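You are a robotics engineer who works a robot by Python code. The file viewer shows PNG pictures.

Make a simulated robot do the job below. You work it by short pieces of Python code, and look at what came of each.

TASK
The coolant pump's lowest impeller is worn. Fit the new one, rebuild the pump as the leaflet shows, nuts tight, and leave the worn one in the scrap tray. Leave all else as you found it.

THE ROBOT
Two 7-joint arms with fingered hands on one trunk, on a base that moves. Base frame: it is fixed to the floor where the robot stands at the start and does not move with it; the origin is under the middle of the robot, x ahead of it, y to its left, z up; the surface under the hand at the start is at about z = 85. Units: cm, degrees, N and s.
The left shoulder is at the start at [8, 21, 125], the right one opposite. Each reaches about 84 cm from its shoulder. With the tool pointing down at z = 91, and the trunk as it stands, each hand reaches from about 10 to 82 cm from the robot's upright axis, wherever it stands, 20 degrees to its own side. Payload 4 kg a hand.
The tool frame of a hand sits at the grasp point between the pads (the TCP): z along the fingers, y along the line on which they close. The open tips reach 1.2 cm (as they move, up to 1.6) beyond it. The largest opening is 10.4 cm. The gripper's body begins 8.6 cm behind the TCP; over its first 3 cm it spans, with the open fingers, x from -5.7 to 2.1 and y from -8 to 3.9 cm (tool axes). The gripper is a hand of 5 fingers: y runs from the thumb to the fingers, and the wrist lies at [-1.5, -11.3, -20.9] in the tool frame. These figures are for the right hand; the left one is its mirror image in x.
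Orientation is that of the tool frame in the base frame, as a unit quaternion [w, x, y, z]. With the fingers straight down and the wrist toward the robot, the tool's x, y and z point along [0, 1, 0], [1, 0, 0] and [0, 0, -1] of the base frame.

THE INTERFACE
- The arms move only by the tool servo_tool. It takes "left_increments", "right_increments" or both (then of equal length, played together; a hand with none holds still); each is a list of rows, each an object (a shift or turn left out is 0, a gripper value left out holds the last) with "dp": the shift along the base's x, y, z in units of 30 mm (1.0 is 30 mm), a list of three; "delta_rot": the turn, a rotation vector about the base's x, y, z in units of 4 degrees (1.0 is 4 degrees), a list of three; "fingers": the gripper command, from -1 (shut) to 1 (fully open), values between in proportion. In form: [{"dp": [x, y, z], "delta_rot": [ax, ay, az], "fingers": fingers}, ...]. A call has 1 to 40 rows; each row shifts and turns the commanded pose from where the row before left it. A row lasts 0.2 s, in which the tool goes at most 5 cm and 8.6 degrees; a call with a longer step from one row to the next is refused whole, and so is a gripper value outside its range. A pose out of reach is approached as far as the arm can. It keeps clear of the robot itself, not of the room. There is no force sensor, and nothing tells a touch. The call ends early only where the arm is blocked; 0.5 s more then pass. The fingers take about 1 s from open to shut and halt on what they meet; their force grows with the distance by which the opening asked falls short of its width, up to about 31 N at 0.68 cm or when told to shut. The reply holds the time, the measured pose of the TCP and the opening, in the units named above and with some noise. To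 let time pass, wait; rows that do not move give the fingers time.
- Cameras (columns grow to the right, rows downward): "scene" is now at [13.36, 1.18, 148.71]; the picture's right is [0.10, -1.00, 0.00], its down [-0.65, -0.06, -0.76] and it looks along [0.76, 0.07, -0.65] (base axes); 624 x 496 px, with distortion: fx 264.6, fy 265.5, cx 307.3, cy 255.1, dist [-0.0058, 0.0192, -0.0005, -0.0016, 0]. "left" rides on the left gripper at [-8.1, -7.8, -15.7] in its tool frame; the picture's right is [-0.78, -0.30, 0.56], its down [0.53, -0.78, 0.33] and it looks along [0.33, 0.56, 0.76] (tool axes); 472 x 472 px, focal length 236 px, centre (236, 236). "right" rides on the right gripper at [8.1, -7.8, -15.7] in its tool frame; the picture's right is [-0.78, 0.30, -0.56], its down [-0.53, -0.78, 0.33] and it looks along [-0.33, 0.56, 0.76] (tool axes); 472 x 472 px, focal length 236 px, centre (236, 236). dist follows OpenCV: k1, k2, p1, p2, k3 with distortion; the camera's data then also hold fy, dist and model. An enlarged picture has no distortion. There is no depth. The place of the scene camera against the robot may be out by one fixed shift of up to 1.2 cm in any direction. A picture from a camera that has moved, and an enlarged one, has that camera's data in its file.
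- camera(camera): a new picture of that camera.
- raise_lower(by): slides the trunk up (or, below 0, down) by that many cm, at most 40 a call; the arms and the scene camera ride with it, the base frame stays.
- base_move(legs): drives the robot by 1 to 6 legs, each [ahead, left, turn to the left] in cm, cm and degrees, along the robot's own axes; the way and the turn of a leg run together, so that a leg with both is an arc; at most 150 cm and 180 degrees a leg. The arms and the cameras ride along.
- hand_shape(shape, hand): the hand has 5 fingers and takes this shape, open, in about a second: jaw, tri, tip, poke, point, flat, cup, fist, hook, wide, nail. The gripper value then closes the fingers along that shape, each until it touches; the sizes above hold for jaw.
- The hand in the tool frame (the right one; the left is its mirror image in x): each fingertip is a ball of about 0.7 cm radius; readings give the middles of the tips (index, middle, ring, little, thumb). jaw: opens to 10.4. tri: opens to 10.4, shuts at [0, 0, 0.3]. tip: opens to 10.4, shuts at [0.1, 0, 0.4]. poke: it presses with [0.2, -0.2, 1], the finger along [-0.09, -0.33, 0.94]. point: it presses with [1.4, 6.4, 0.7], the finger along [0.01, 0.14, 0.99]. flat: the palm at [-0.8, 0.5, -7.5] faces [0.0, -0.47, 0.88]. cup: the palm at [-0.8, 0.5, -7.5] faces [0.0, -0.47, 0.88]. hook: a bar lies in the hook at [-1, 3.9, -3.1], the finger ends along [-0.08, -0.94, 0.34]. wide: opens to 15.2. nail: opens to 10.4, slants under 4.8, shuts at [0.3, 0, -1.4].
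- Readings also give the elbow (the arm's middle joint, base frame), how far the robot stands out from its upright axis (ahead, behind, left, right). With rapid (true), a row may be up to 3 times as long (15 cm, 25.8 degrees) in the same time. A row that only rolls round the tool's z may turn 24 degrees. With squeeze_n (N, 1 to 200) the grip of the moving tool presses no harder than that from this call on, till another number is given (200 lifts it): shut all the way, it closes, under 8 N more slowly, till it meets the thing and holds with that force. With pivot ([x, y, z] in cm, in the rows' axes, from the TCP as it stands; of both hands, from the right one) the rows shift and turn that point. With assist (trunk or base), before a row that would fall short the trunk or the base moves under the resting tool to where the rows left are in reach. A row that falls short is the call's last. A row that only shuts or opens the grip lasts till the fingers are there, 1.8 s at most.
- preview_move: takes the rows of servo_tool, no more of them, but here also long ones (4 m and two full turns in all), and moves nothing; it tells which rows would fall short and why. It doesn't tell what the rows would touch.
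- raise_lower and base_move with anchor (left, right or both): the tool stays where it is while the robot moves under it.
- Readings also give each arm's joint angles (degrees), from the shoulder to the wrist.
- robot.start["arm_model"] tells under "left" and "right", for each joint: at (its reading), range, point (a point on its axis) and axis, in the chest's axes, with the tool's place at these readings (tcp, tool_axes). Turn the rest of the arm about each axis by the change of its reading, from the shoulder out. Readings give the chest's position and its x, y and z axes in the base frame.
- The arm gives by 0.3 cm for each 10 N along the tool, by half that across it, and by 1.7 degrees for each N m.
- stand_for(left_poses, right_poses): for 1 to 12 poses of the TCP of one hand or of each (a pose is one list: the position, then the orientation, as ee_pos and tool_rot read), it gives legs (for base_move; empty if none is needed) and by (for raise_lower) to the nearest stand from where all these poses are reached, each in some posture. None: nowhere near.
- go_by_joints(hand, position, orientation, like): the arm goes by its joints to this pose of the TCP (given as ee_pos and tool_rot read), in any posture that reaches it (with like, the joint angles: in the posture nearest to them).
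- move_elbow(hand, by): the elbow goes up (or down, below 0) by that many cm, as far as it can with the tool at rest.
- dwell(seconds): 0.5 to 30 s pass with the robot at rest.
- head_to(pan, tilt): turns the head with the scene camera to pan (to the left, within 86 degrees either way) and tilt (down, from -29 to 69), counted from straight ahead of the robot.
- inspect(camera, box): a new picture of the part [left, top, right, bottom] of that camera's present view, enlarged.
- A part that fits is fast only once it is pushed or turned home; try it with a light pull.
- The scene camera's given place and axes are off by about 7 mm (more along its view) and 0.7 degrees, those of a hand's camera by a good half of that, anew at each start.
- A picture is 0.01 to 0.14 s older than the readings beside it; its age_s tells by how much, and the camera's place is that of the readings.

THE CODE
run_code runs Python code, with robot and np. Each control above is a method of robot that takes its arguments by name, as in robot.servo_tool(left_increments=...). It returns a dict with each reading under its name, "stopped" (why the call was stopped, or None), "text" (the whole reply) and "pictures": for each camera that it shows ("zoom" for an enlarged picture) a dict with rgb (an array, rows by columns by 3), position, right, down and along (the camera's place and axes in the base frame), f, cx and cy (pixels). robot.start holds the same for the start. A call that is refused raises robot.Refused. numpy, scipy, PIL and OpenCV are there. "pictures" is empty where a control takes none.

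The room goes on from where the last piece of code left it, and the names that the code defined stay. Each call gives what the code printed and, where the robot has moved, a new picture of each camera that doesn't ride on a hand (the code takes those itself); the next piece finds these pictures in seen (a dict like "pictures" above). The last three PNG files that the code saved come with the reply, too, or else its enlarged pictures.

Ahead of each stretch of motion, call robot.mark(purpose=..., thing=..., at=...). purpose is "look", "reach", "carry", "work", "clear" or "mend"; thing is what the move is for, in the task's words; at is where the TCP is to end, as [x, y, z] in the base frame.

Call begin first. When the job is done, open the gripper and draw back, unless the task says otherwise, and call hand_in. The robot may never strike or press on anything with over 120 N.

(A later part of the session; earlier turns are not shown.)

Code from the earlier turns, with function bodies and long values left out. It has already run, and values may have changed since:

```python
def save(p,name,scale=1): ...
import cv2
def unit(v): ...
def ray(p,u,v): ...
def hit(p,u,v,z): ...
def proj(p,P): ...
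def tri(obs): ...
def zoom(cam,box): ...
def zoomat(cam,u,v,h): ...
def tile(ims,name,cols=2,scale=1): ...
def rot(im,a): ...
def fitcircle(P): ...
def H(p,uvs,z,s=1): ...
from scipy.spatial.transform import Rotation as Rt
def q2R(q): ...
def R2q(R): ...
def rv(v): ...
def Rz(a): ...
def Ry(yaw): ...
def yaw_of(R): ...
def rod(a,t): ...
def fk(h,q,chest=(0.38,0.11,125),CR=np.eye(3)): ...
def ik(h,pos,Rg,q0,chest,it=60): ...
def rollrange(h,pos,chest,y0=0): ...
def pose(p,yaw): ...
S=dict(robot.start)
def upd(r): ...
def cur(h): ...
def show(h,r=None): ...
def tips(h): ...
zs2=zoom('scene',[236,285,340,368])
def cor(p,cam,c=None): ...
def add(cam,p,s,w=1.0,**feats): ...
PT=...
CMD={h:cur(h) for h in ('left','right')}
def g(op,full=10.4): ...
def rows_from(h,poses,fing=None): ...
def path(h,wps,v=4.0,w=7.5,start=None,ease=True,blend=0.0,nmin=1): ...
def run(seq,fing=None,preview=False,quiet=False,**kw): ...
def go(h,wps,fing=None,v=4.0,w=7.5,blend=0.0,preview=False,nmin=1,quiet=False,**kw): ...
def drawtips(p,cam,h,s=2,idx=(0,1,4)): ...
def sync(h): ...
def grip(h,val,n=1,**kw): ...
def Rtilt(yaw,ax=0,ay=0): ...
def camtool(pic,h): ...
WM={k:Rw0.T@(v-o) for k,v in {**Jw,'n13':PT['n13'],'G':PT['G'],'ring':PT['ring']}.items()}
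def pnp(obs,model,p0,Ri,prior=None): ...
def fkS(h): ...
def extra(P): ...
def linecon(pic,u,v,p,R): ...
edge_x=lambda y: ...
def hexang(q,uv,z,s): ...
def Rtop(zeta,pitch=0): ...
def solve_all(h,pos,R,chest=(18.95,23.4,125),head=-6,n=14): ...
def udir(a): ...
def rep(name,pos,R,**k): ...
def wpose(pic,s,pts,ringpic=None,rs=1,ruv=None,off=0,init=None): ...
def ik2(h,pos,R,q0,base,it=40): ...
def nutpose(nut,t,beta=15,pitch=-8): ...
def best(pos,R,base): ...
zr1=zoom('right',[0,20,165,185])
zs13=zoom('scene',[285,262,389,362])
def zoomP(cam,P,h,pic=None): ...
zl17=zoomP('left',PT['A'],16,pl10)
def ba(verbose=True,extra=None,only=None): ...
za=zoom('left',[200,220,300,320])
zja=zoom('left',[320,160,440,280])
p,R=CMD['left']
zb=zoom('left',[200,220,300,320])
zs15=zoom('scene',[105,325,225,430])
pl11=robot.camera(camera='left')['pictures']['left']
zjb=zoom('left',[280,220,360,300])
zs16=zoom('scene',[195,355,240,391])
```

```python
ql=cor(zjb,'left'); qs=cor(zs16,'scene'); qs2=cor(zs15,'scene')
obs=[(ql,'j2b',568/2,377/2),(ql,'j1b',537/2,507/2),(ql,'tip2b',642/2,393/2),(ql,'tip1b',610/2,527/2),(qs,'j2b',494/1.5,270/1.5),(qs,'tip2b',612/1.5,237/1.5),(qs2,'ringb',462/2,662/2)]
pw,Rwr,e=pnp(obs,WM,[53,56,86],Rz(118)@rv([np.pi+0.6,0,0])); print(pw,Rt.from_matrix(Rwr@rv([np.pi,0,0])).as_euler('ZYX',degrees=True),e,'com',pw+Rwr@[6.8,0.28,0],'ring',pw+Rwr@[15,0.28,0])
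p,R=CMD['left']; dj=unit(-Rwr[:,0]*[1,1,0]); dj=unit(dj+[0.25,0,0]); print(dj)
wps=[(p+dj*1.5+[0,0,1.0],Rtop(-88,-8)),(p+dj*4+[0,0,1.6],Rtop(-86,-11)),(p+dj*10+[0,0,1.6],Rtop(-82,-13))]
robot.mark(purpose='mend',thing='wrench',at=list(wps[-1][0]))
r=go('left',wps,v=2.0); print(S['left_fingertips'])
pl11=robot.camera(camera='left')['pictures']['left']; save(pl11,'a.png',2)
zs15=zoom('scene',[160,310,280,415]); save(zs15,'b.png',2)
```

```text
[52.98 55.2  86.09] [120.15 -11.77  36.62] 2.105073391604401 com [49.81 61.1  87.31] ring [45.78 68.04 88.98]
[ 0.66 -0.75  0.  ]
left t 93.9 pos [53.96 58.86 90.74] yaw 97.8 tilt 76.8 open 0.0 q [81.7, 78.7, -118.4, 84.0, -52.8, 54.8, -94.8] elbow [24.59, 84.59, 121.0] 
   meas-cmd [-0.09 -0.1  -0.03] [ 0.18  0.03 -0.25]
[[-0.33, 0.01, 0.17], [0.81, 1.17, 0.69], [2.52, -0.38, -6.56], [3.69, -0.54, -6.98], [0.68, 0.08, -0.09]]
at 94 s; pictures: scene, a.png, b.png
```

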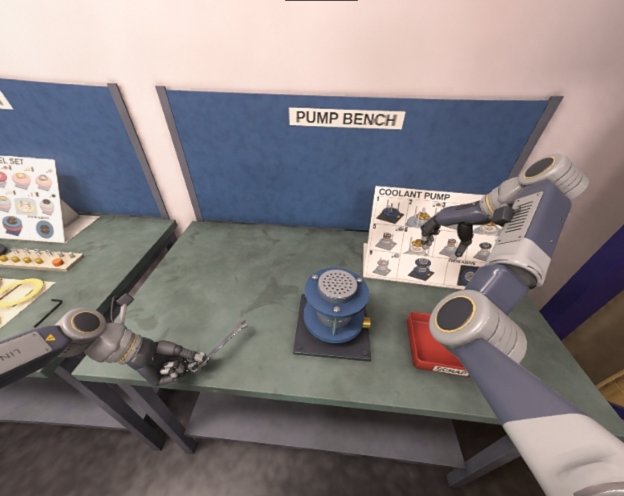

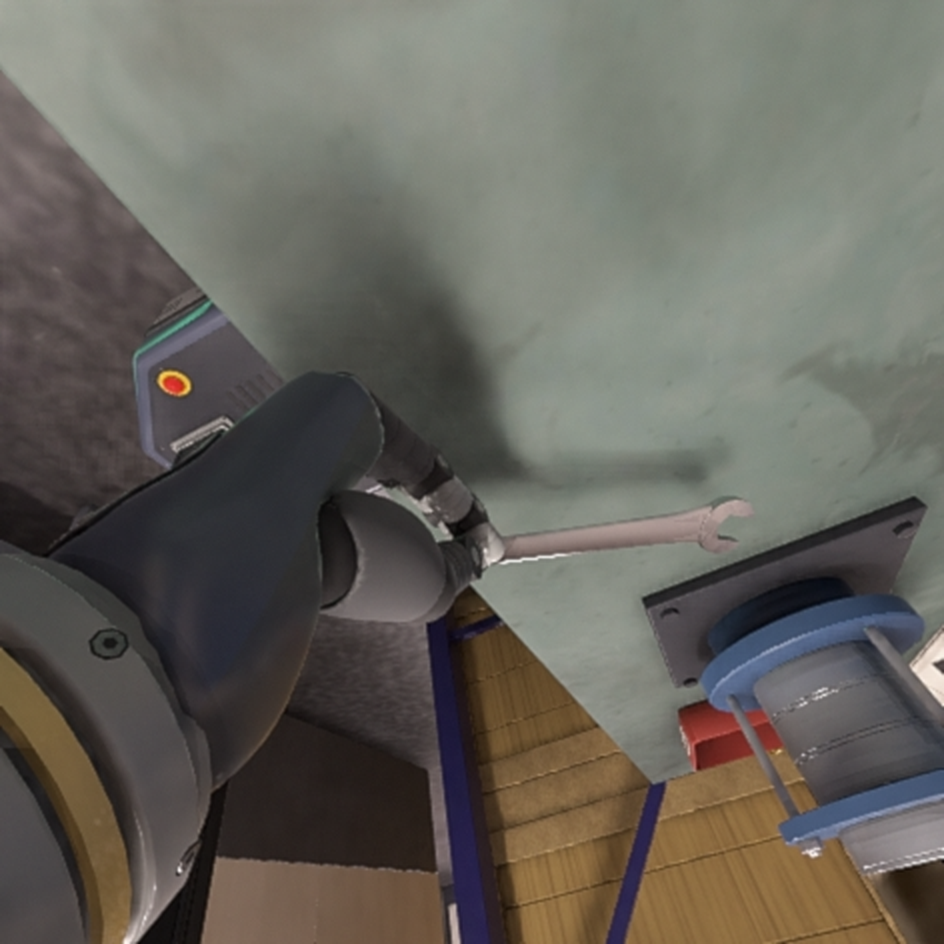

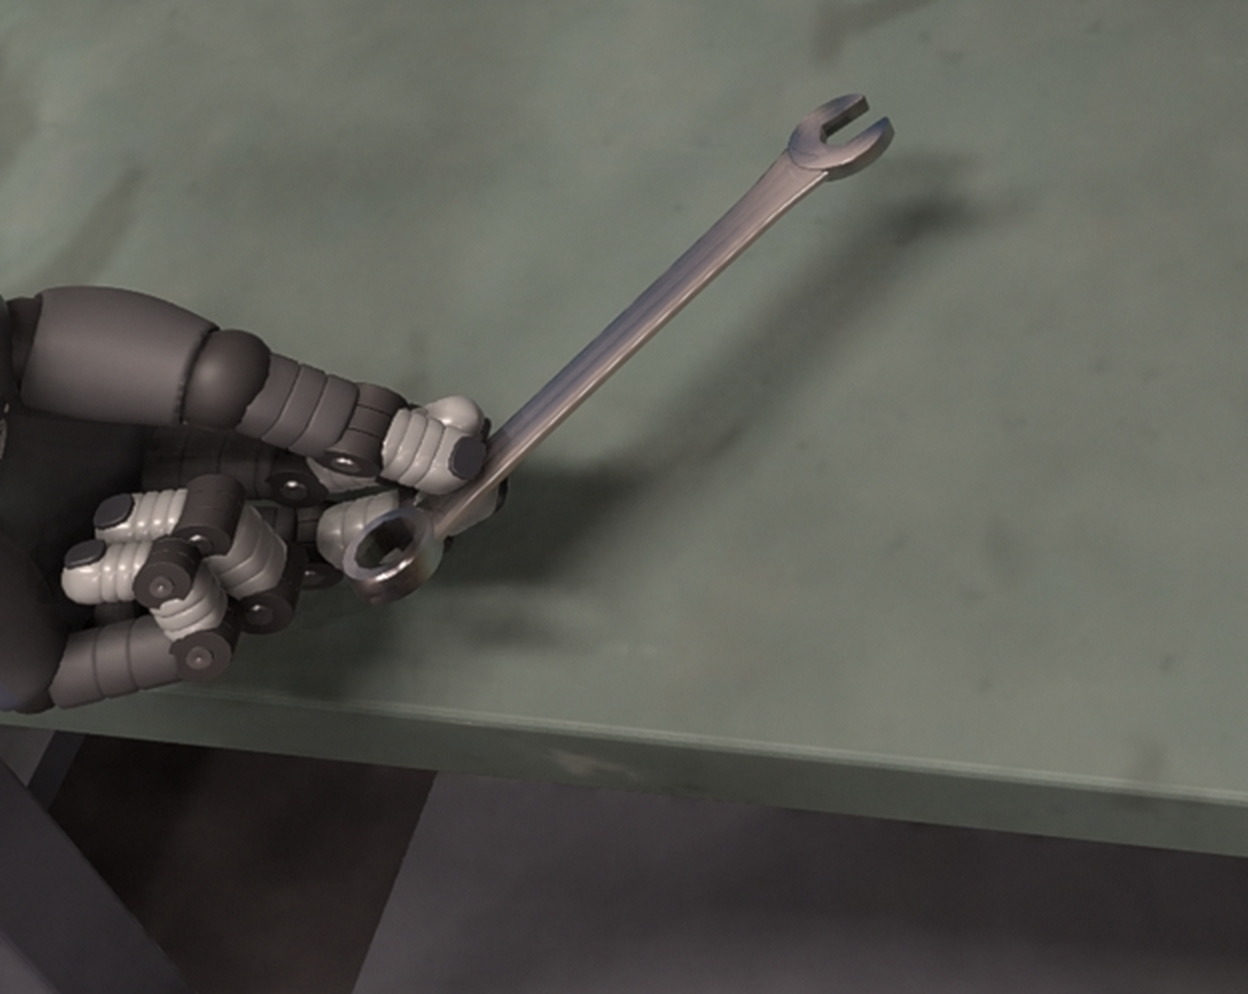

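```python
robot.mark(purpose='look',thing='wrench',at=list(cur('right')[0]))
r=upd(robot.hand_shape(shape='hook',hand='right')); print(S['right_fingertips'],S['right_opening'])
a1=zoom('right',[190,130,400,340]); s1=zoom('scene',[405,180,495,270]); t_open=np.array(S['right_fingertips'])
r=grip('right',-1,n=1); print(S['right_fingertips'],S['right_opening'],S['left_fingertips'])
a2=zoom('right',[190,130,400,340]); s2=zoom('scene',[405,180,495,270])
tile([a1,a2],'a.png',2,1.6); tile([s1,s2],'b.png',2,1.2)
```

```text
[[0.79, 3.47, -1.58], [-1.06, 3.75, -0.97], [-2.86, 3.42, -1.35], [-4.7, 2.43, -2.86], [4.87, 4.91, -4.19]] 3.98
[[0.8, 0.1, -6.05], [-1.06, 0.26, -5.94], [-2.71, 0.01, -6.18], [-4.44, -0.25, -6.41], [3.96, 5.29, -4.41]] 0.0 [[-0.38, -0.17, 0.1], [0.71, 1.18, 0.56], [2.52, -0.38, -6.56], [3.69, -0.54, -6.98], [0.64, 0.09, -0.02]]
at 99 s; pictures: scene, a.png, b.png
```

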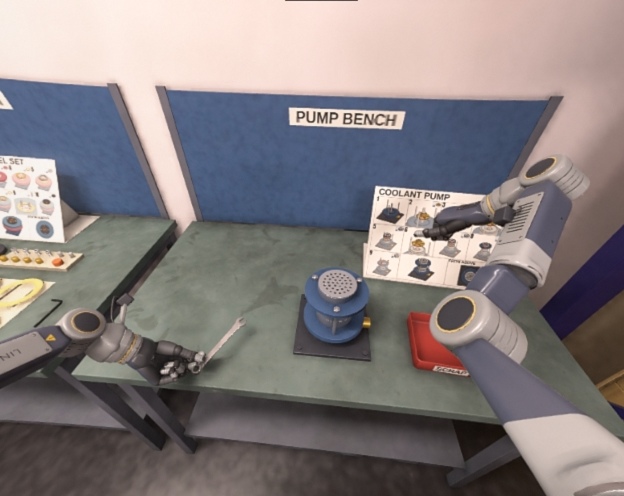

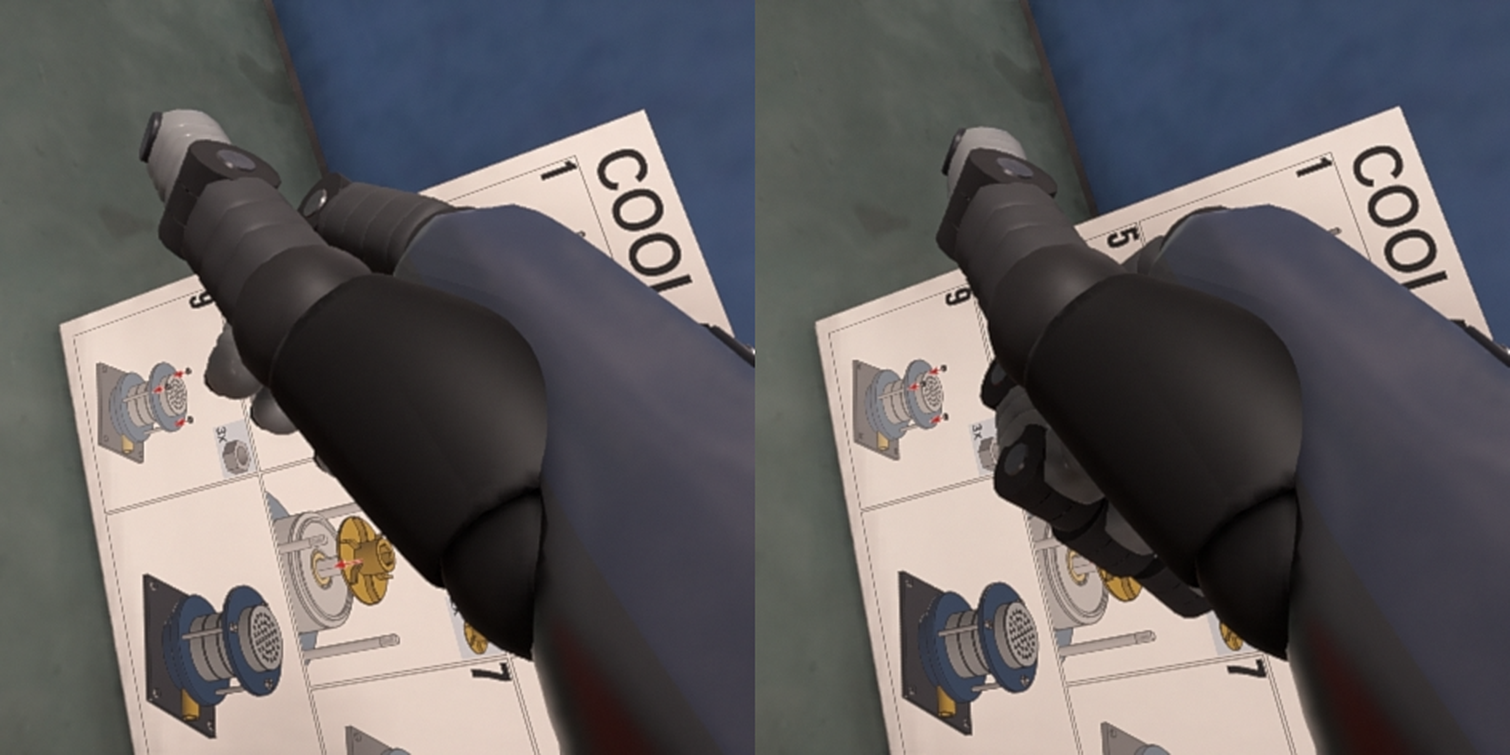

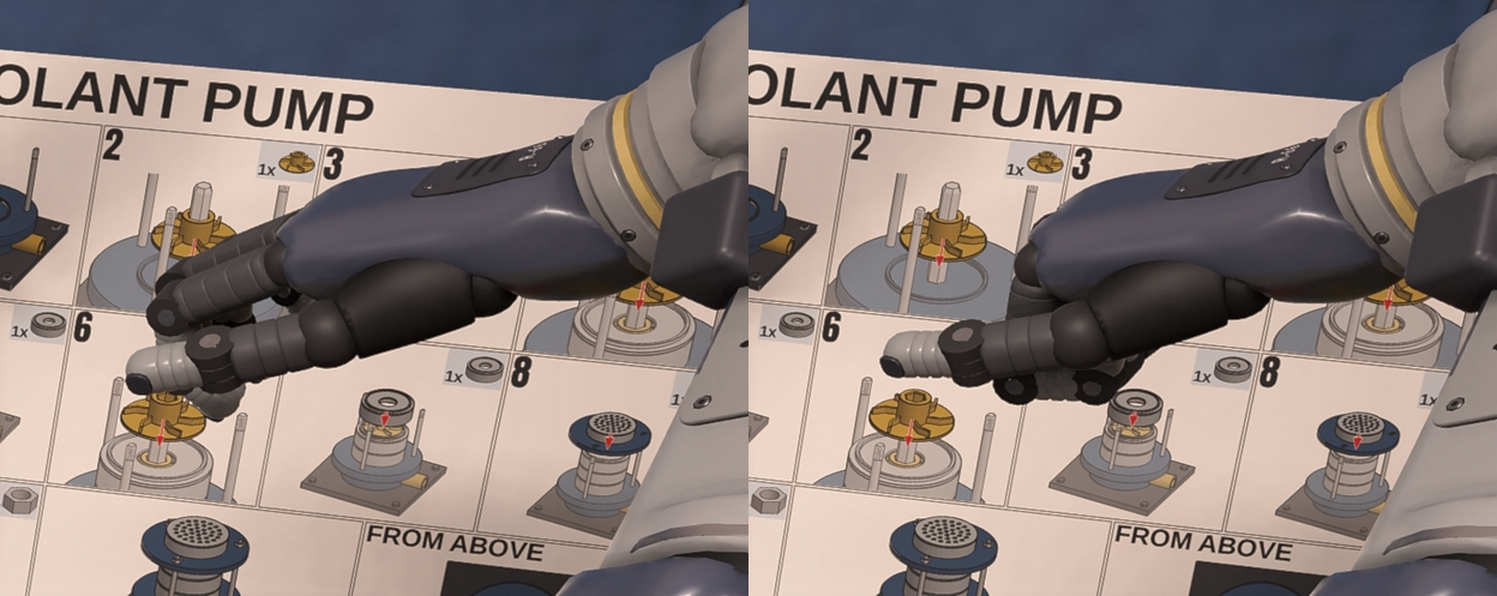

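```python
pl11=robot.camera(camera='left')['pictures']['left']; save(pl11,'a.png',2)
zs15=zoom('scene',[160,305,270,393]); save(zs15,'b.png',2)
zjb=zoom('left',[340,200,440,300]); zb=zoom('left',[200,220,300,320]); tile([zb,zjb],'c.png',2,1.5)
```

```text
at 99 s; pictures: a.png, b.png, c.png
```

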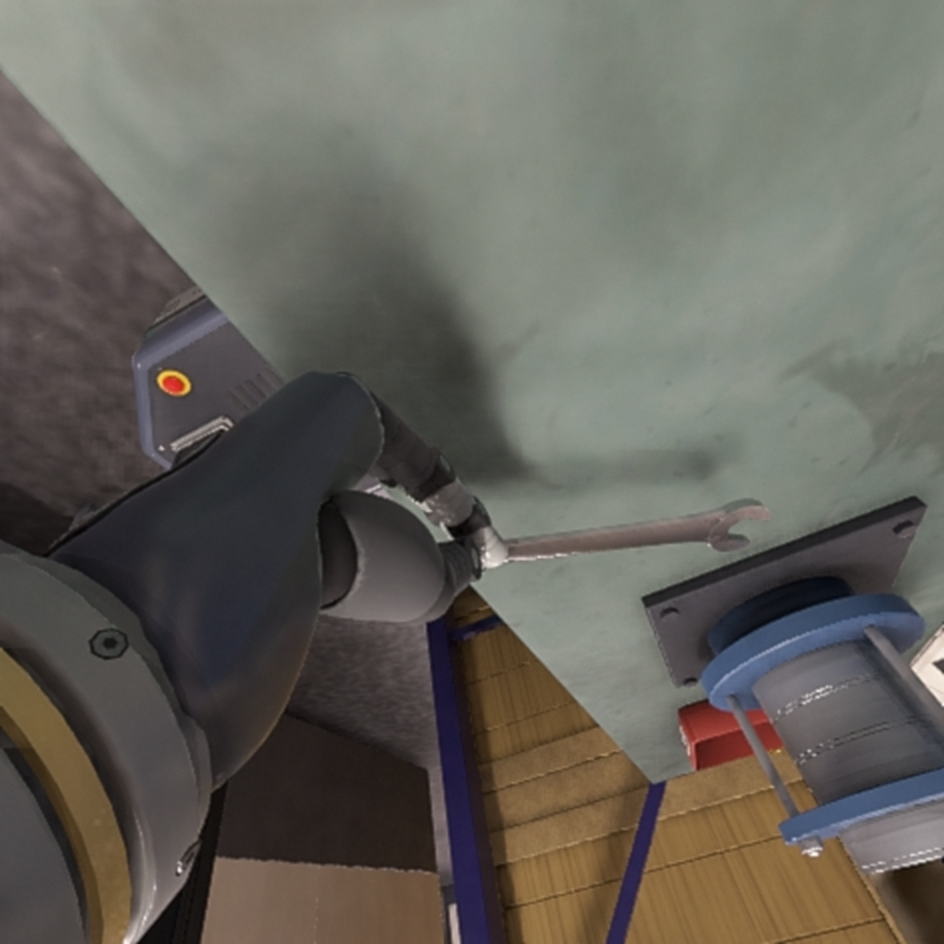

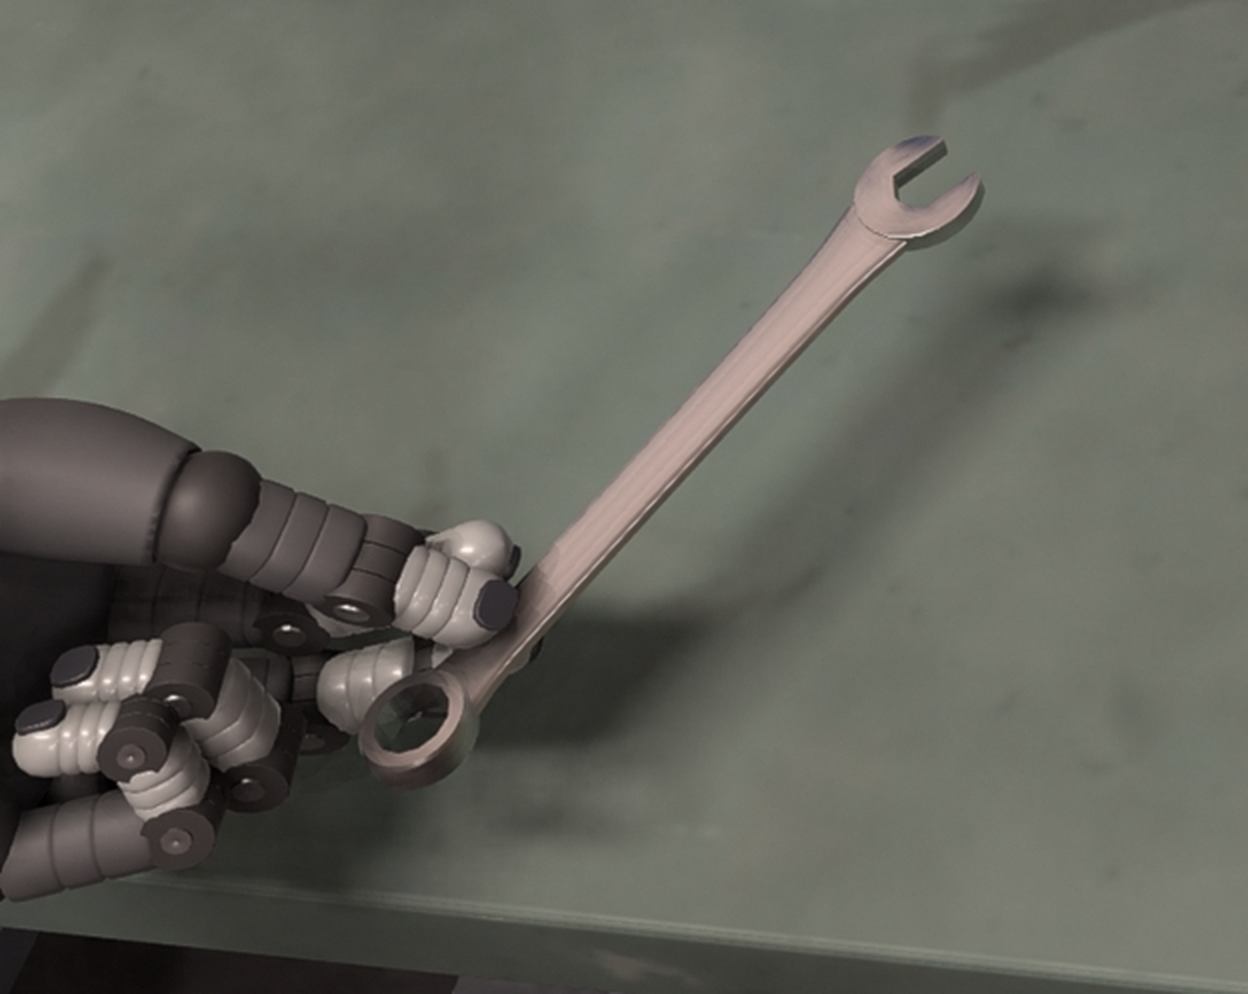

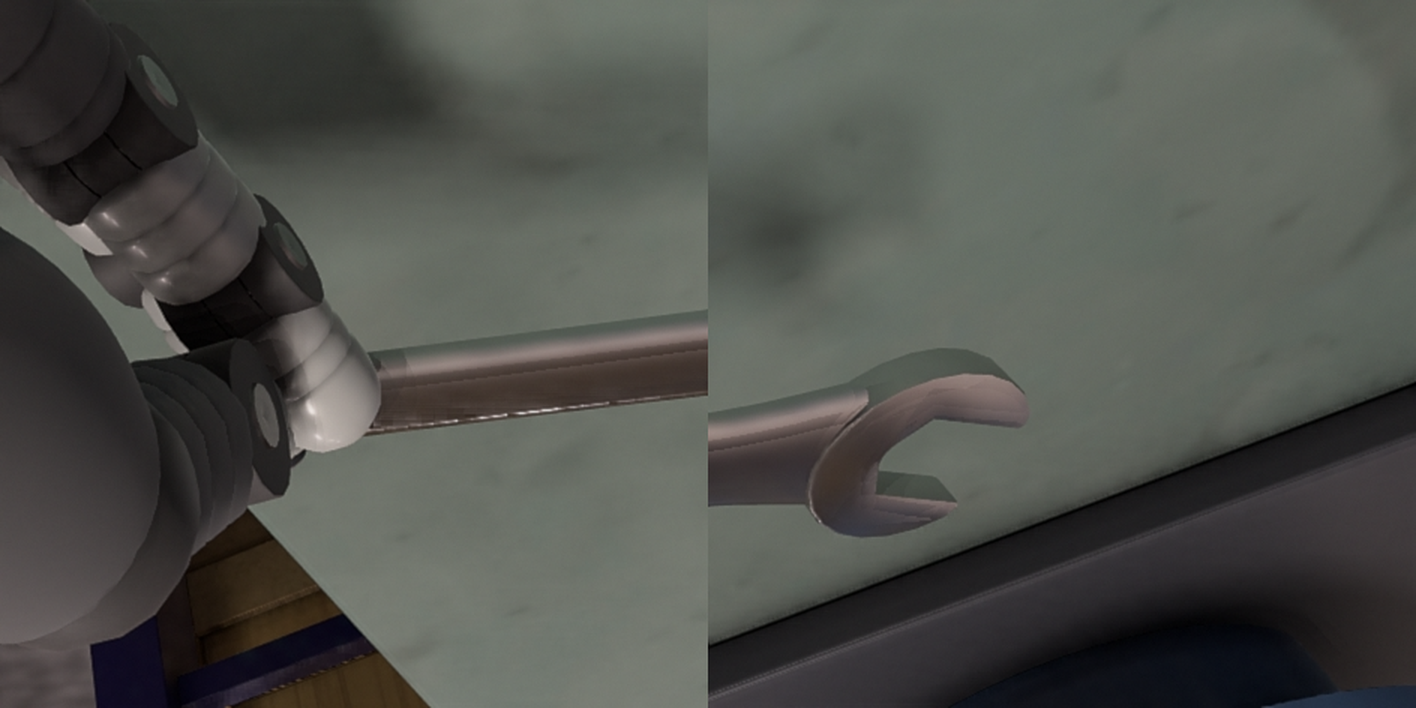

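```python
def wfit(obs,init=None,lines=None):
    p,R=cur('left')
    p0,Ri=init if init is not None else (p+R@WT[0],R@WT[1])
    pw,Rwr,e=pnp(obs,WM,p0,Ri,prior=(lambda a,b:[linecon(pic,u,v,a,b) for pic,u,v in lines]) if lines else None)
    eu=Rt.from_matrix(Rwr@rv([np.pi,0,0])).as_euler('ZYX',degrees=True)
    print('jaw',pw,'theta,pitch,roll',eu,'rms %.1f'%e,'| tool: jaw',R.T@(pw-p),'axis',R.T@Rwr[:,0],'normal',-R.T@Rwr[:,2])
    print('   tips in wrench frame',np.round((tips('left')[[0,1,4]]-pw)@Rwr-[0,0.28,0],2).tolist())
    return pw,Rwr
ql=cor(zjb,'left'); qs=cor(zs15,'scene')
obs=[(ql,'j2b',(933-708)/1.5,418/1.5),(ql,'j1b',(878-708)/1.5,495/1.5),(ql,'tip2b',(1022-708)/1.5,427/1.5),(ql,'tip1b',(955-708)/1.5,504/1.5),(qs,'j2b',894/2,177/2),(qs,'j1b',924/2,209/2),(qs,'tip2b',944/2,140/2),(qs,'tip1b',976/2,173/2),(qs,'ringb',412/2,716/2)]
pw,Rwr=wfit(obs,(np.array([63.5,51,90]),Rz(140)@rv([np.pi,0,0])))
p,R=cur('left'); WT=(R.T@(pw-p),R.T@Rwr)
```

```text
jaw [64.1  51.38 90.17] theta,pitch,roll [148.82   1.7    6.87] rms 1.0 | tool: jaw [-9.06 -1.44  8.63] axis [ 0.78  0.17 -0.6 ] normal [-0.05 -0.94 -0.33]
   tips in wrench frame [[12.12, 0.81, -1.21], [12.93, 0.19, 0.27], [13.04, 0.34, -0.95]]
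at 99 s; pictures: none, as the robot has not moved
```

```python
def hexpts(c,psi,z,rad=0.7506): return np.array([[c[0]+rad*np.cos(np.radians(psi+60*k)),c[1]+rad*np.sin(np.radians(psi+60*k)),z] for k in range(7)])
def circ(c,rad,z,n=72): a=np.linspace(0,2*np.pi,n+1); return np.c_[c[0]+rad*np.cos(a),c[1]+rad*np.sin(a),np.full(n+1,z)]
def overlay(p,cam,polys,s=2,col=(0,255,0),im=None):
    q=cor(p,cam)
    if im is None: im=cv2.resize(p['rgb'].copy(),None,fx=s,fy=s,interpolation=cv2.INTER_CUBIC)
    for P in polys:
        uv=proj(q,P)*s-0.5; cv2.polylines(im,[np.round(uv*8).astype(np.int32)],False,col,1,cv2.LINE_AA,3)
    return im
# heights from the side view of nut A
q=cor(zl17,'left')
def zat(q,u,v,xy):
    d_=ray(q,u,v); o=q['position']; t=((np.array(xy)-o[:2])@d_[:2])/(d_[:2]@d_[:2]); return (o+t*d_)
for nm,(u,v),a in (('bottom',(840,863),114.5),('top',(884,921),114.5),('bottom',(917,831),54.5),('top',(961,888),54.5)):
    xy=PT['A'][:2]+0.75*udir(a)[:2]; print(nm,zat(q,(u-614)/1.3,(v-614)/1.3,xy),xy)
zn=PT['A'][2]-0.24
q=cor(zr1,'right'); print('B right',hexang(q,[(897,802),(946,810),(975,848),(957,881),(906,873),(876,834)],zn,2.5))
q=cor(zs13,'scene'); print('A',hexang(q,[(616,441),(644,455),(644,478),(615,491),(586,479),(587,454)],zn,2))
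q=cor(zs2,'scene')
print('A',hexang(q,[(562,677),(599,696),(595,736),(553,757),(515,737),(520,696)],zn,2))
print('B',hexang(q,[(946,239),(980,257),(980,289),(943,304),(908,287),(910,255)],zn,2))
print('C',hexang(q,[(353,190),(384,209),(376,241),(338,255),(307,236),(315,204)],zn,2))
ims=[]
for k in 'ABC':
    z=zoomP('scene',PT[k],9,seen['scene']); ims.append(overlay(z,'scene',[hexpts(PT[k],55,zn)],1))
ims.append(overlay(zl17,'left',[hexpts(PT['A'],55,zn),hexpts(PT['A'],55,zn-0.65)],1))
tile(ims,'a.png',2,1)
PC=(PT['A']+PT['B']+PT['C'])/3; print(PC,[np.degrees(np.arctan2(*(PT[k]-PC)[[1,0]])) for k in 'ABC'],np.linalg.norm(PT['A']-PC))
```

```text
bottom [ 59.63  28.19 100.25] [59.58 28.19]
top [ 59.62  28.19 100.86] [59.58 28.19]
bottom [ 60.38  28.12 100.23] [60.32 28.12]
top [ 60.37  28.12 100.83] [60.32 28.12]
B right (array([69.19, 20.83]), np.float64(53.896888223314185), np.float64(0.7550556549861273))
A (array([59.92, 27.51]), np.float64(57.08291686222933), np.float64(0.7393455648786399))
A (array([59.95, 27.5 ]), np.float64(59.04911021366172), np.float64(0.7449129238309631))
B (array([69.16, 20.82]), np.float64(57.19735120367245), np.float64(0.7654668830425543))
C (array([70.32, 32.16]), np.float64(55.338471882915215), np.float64(0.7742246179545713))
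[ 66.45  26.84 101.07] [np.float64(174.1924068579105), np.float64(-65.80567375712111), np.float64(54.20817747082077)] 6.595879466160773
at 99 s; pictures: a.png
```

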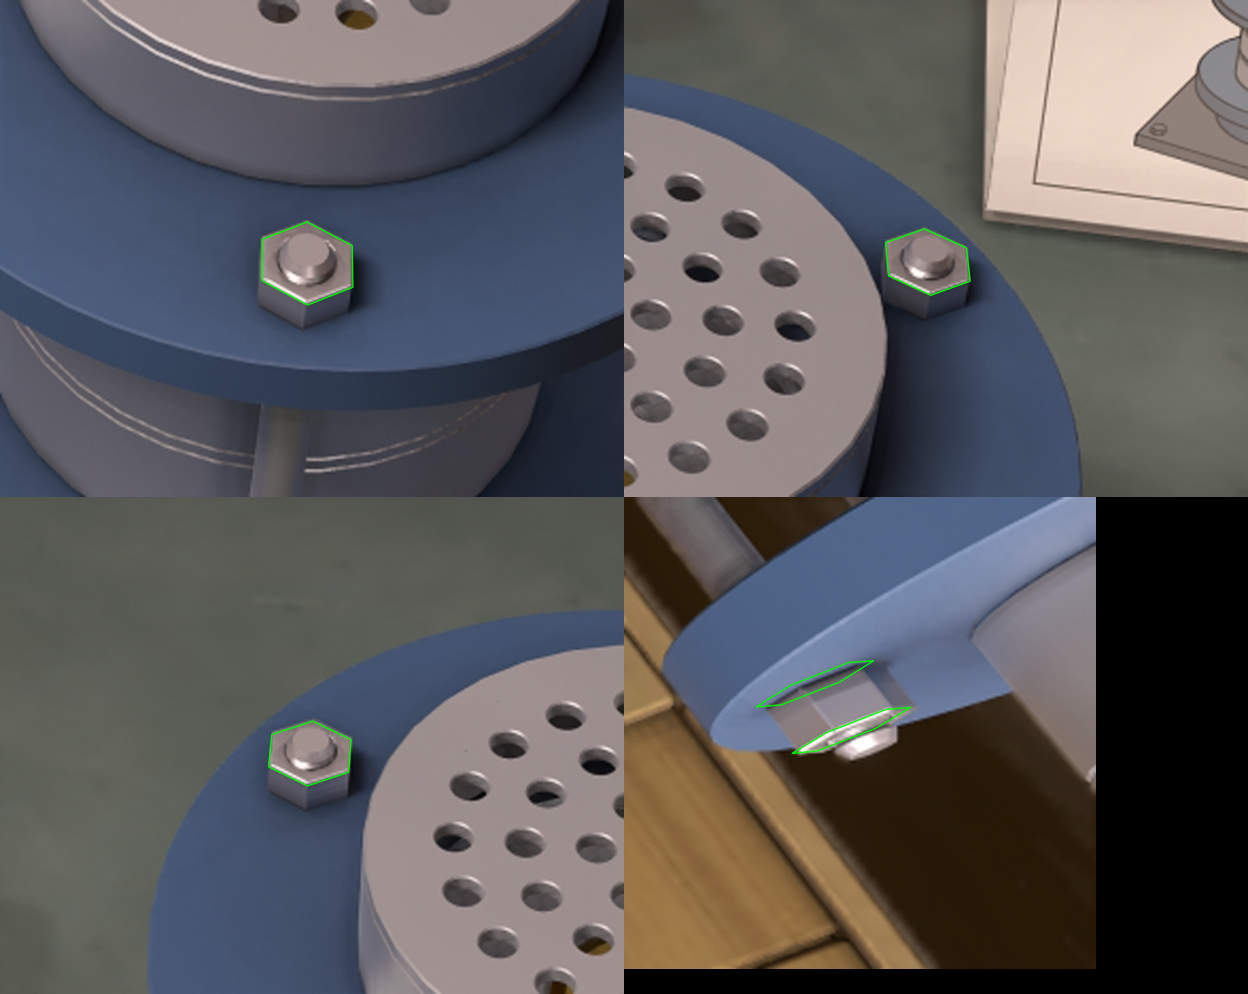

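```python
ZF=100.2
def Rwr_(theta,pitch=0,roll=0): return Rt.from_euler('ZYX',[theta,pitch,roll],degrees=True).as_matrix()@rv([np.pi,0,0])
def tool_for(jaw,theta,pitch=0,roll=0):
    R=Rwr_(theta,pitch,roll)@WT[1].T; return np.array(jaw)-R@WT[0],R
thC=129.9; dirC=udir(thC+164.6)
jC=np.r_[PT['C'][:2],ZF+0.34]
w1=tool_for(pw+[1,-3,11.5],140,1,4); w2=tool_for(jC-dirC*3.2+[0,0,0.9],thC)
print(w2[0],w2[1][:,2],w2[0]+w2[1]@[1.5,-11.3,-20.9])
strokes=[tool_for(jC,thC+a) for a in (0,15,30)]
go('left',[w1,w2]+strokes,preview=True)
robot.mark(purpose='carry',thing='wrench',at=list(w2[0]))
r=go('left',[w1,w2],v=2.5,w=4,blend=1.2); print(S['left_fingertips'])
def wviews(nut,h=30,hs=28):
    p,R=cur('left'); j=p+R@WT[0]; c=(j+PT[nut])/2
    a=zoomP('left',c,h); b=zoomP('scene',c,hs,seen_scene()); return a,b
def seen_scene(): return robot.camera(camera='scene')['pictures']['scene']
def jawpoly(pw,Rwr,z=-0.28): return (np.array([WM[k]*[1,1,0]+[0,0,z] for k in ('tip1','j1','th1','th2','j2','tip2')]))@Rwr.T+pw
za,zs_=wviews('C',40,24); p,R=cur('left'); pol=[jawpoly(p+R@WT[0],R@WT[1]),hexpts(PT['C'],54.5,100.85)]
save({'rgb':overlay(za,'left',pol)},'a.png'); save({'rgb':overlay(zs_,'scene',pol)},'b.png')
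```

```text
[ 61.7   45.33 102.51] [-0.17 -0.93 -0.33] [ 62.43  61.39 120.06]
13 rows: every row is in reach
left fingertips at the last pose, as now bent (base frame): [[59.2, 37.4, 101.8], [58.3, 37.0, 100.2], [54.4, 42.3, 104.1], [53.1, 42.2, 104.2], [58.3, 37.2, 101.5]]
left t 101.6 pos [ 61.61  45.29 102.57] yaw 70.4 tilt 70.5 open 0.0 q [51.9, 94.2, -106.7, 79.2, -48.5, 63.3, -83.3] elbow [38.66, 77.92, 128.7] 
   meas-cmd [-0.09 -0.04  0.06] [-0.08 -0.04  0.16]
[[-0.41, -0.23, -0.07], [0.84, 0.82, 0.51], [2.52, -0.38, -6.56], [3.69, -0.54, -6.98], [0.72, 0.4, -0.04]]
at 102 s; pictures: scene, a.png, b.png
```

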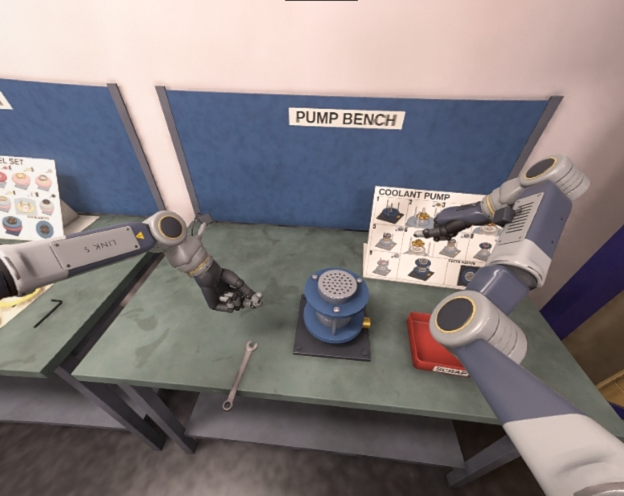

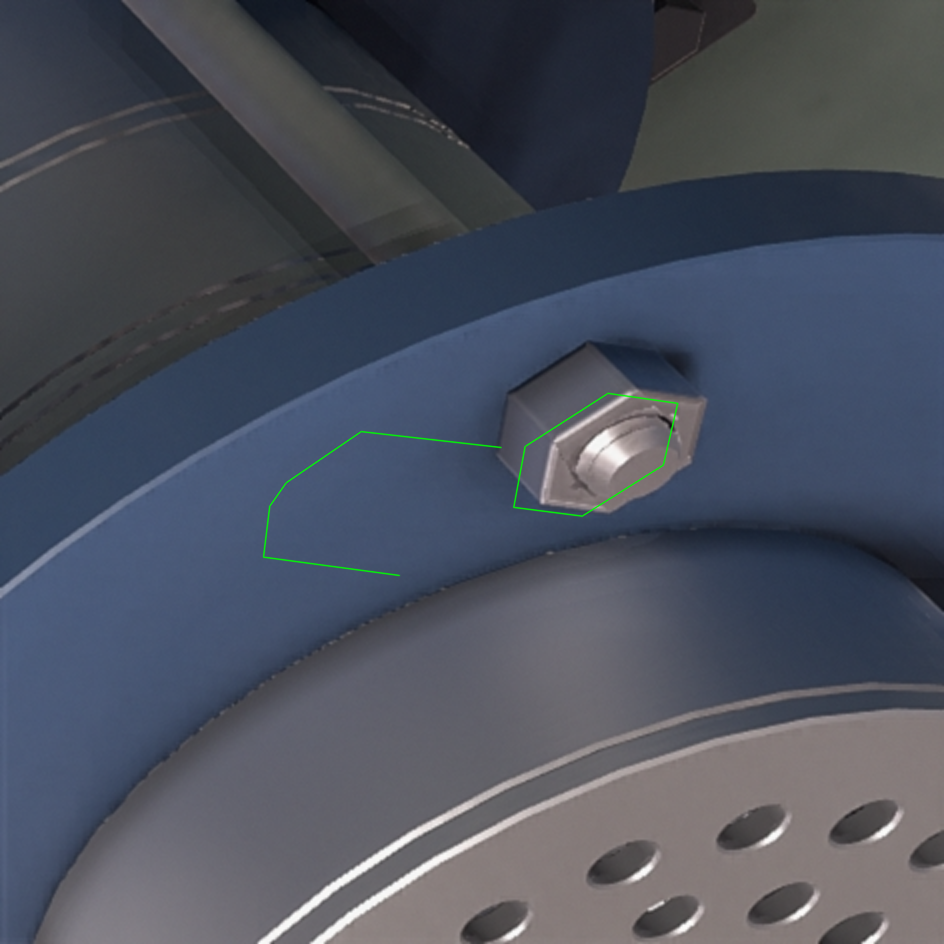

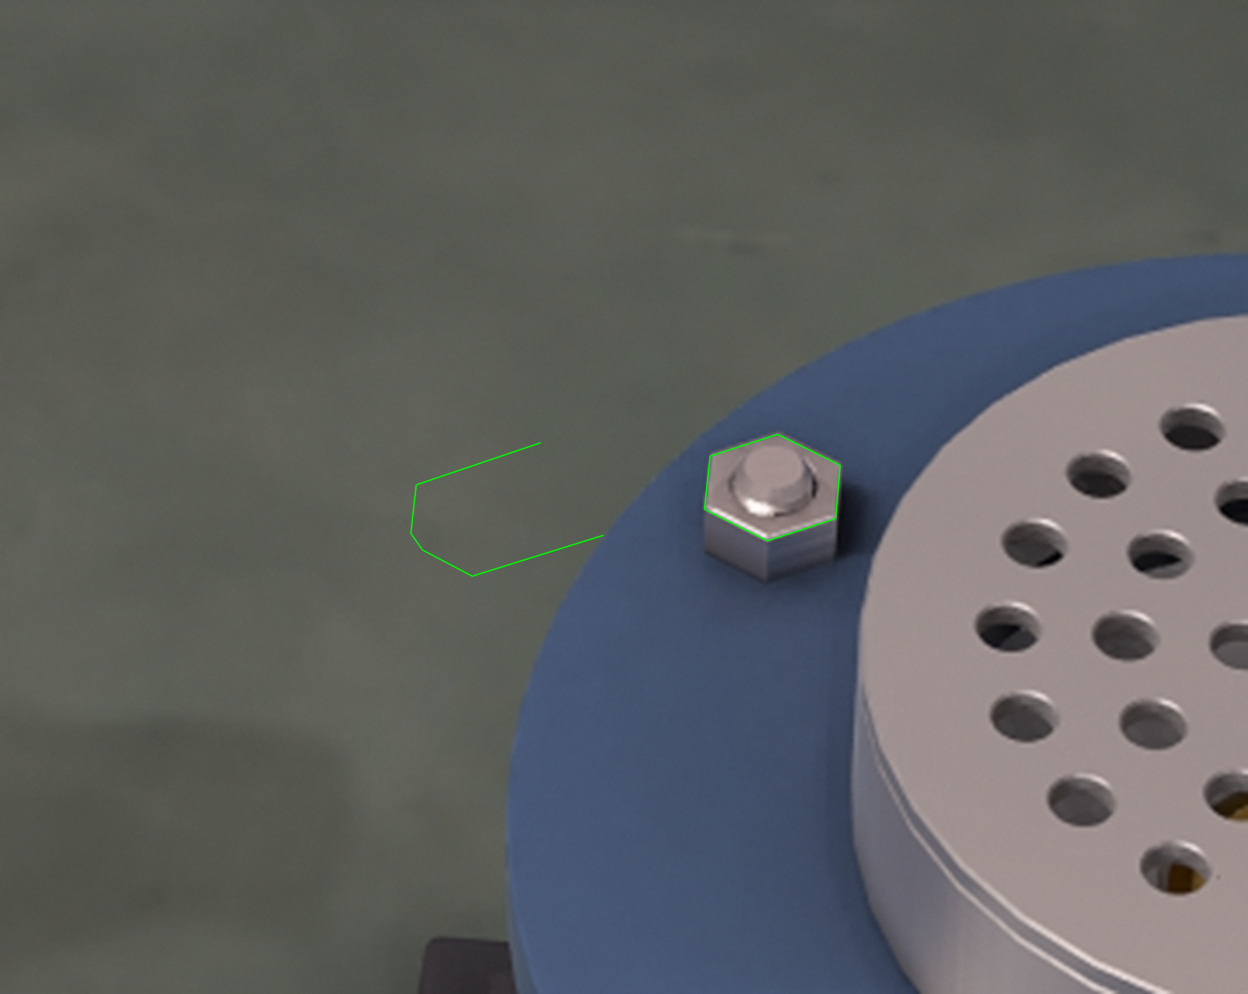

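```python
add('left',za,2,0.4,C=(643,473)); add('scene',zs_,2,0.5,C=(774,468))
zs17=zoom('scene',[195,335,290,415]); save(zs17,'c.png',1.5)
robot.mark(purpose='reach',thing='nut',at=[69.15,20.82,99.9])
r=upd(robot.hand_shape(shape='nail',hand='right')); sync('right')
def nailpose(h,c,yaw,z,tilt=2.5,off=None):
    R=Rtilt(yaw,tilt); o=np.array(NO[h] if off is None else off); return np.r_[c[:2],z]-R@o,R
NO={'right':[0.25,-0.1,-1.4],'left':[-0.25,-0.1,-1.4]}   # middle between the tips in the tool frame
w=nailpose('right',PT['B'],24.5,ZF+0.85+2.6)
r=go('right',[(np.array([69.5,14,106.0]),Rtilt(32,2)),w],fing=g(2.3),blend=0.7,squeeze_n=200); print(S['right_fingertips'],tips('right')[[0,4]])
za=zoomP('right',PT['B']+[0,0,1],45); zs_=zoomP('scene',PT['B']+[0,0,1],32,seen_scene()); 
save({'rgb':overlay(za,'right',[hexpts(PT['B'],54.5,100.85)],im=drawtips(za,'right','right',idx=(0,4)))},'a.png'); save({'rgb':drawtips(zs_,'scene','right',idx=(0,4))},'b.png')
```

```text
right t 104.5 pos [ 69.25  20.75 102.16] yaw 24.5 tilt 2.7 open 2.12 q [-28.0, 55.2, 34.8, 74.5, -10.5, -92.4, -35.3] elbow [35.96, 23.62, 107.16] 
   meas-cmd [-0.04  0.14 -0.09] [-0.08  0.22 -0.01]
[[0.36, 1.34, -1.61], [-0.85, -0.41, -4.82], [-2.49, -0.7, -5.61], [-3.65, -0.79, -6.28], [0.33, -1.55, -1.71]] [[ 70.39  21.66 103.7 ]
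 [ 67.78  20.44 103.94]]
at 104 s; pictures: scene, c.png, a.png, b.png
```

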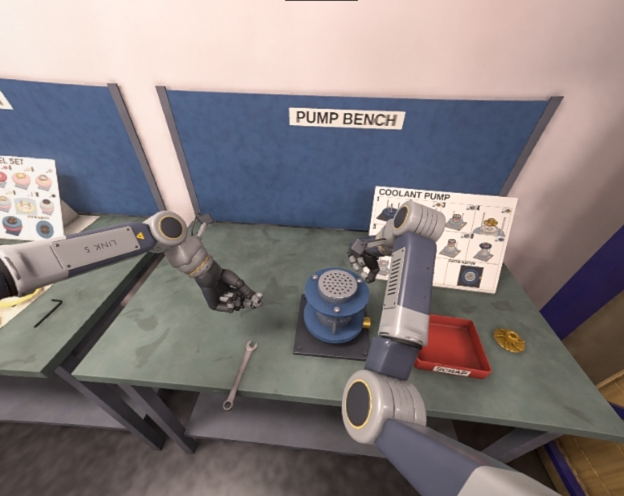

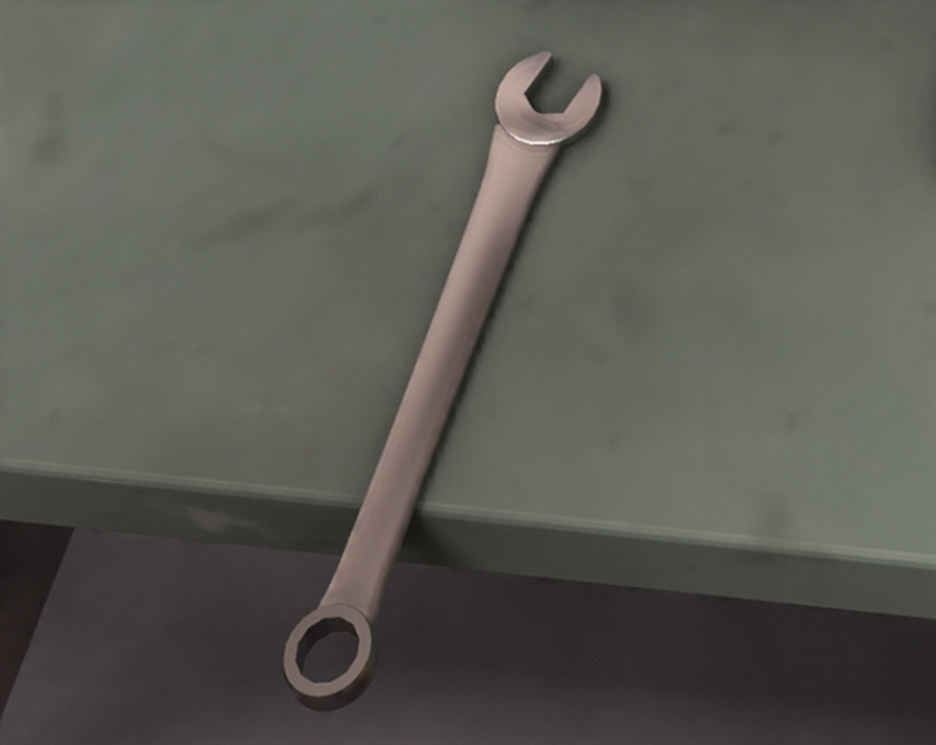

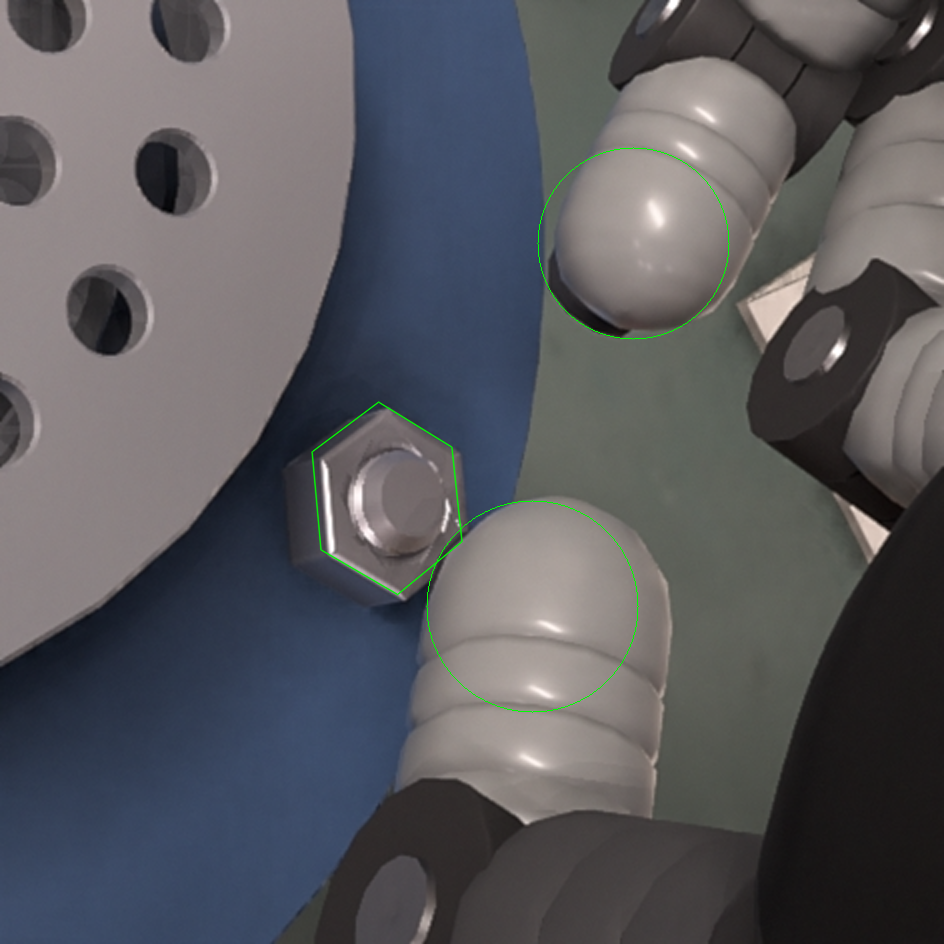

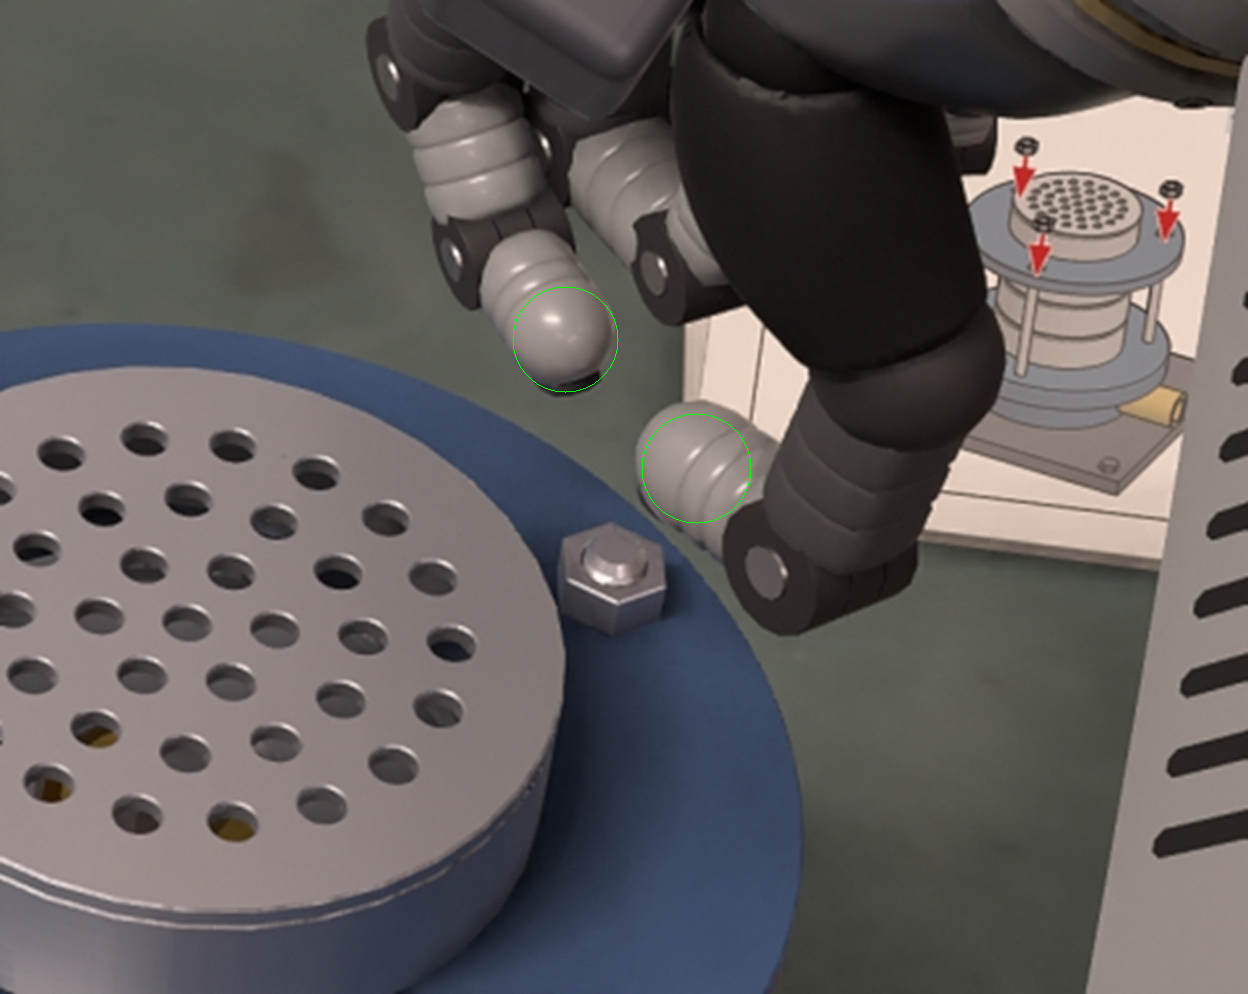

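```python
print(NO)
p=robot.camera(camera='scene')['pictures']['scene']
save(p,'s0.png',1.5)
pl=robot.camera(camera='left')['pictures']['left']
save(pl,'l0.png',1.5)
pr=robot.camera(camera='right')['pictures']['right']
save(pr,'r0.png',1.5)
```

```text
{'right': [0.25, -0.1, -1.4], 'left': [-0.25, -0.1, -1.4]}
at 104 s; pictures: s0.png, l0.png, r0.png
```

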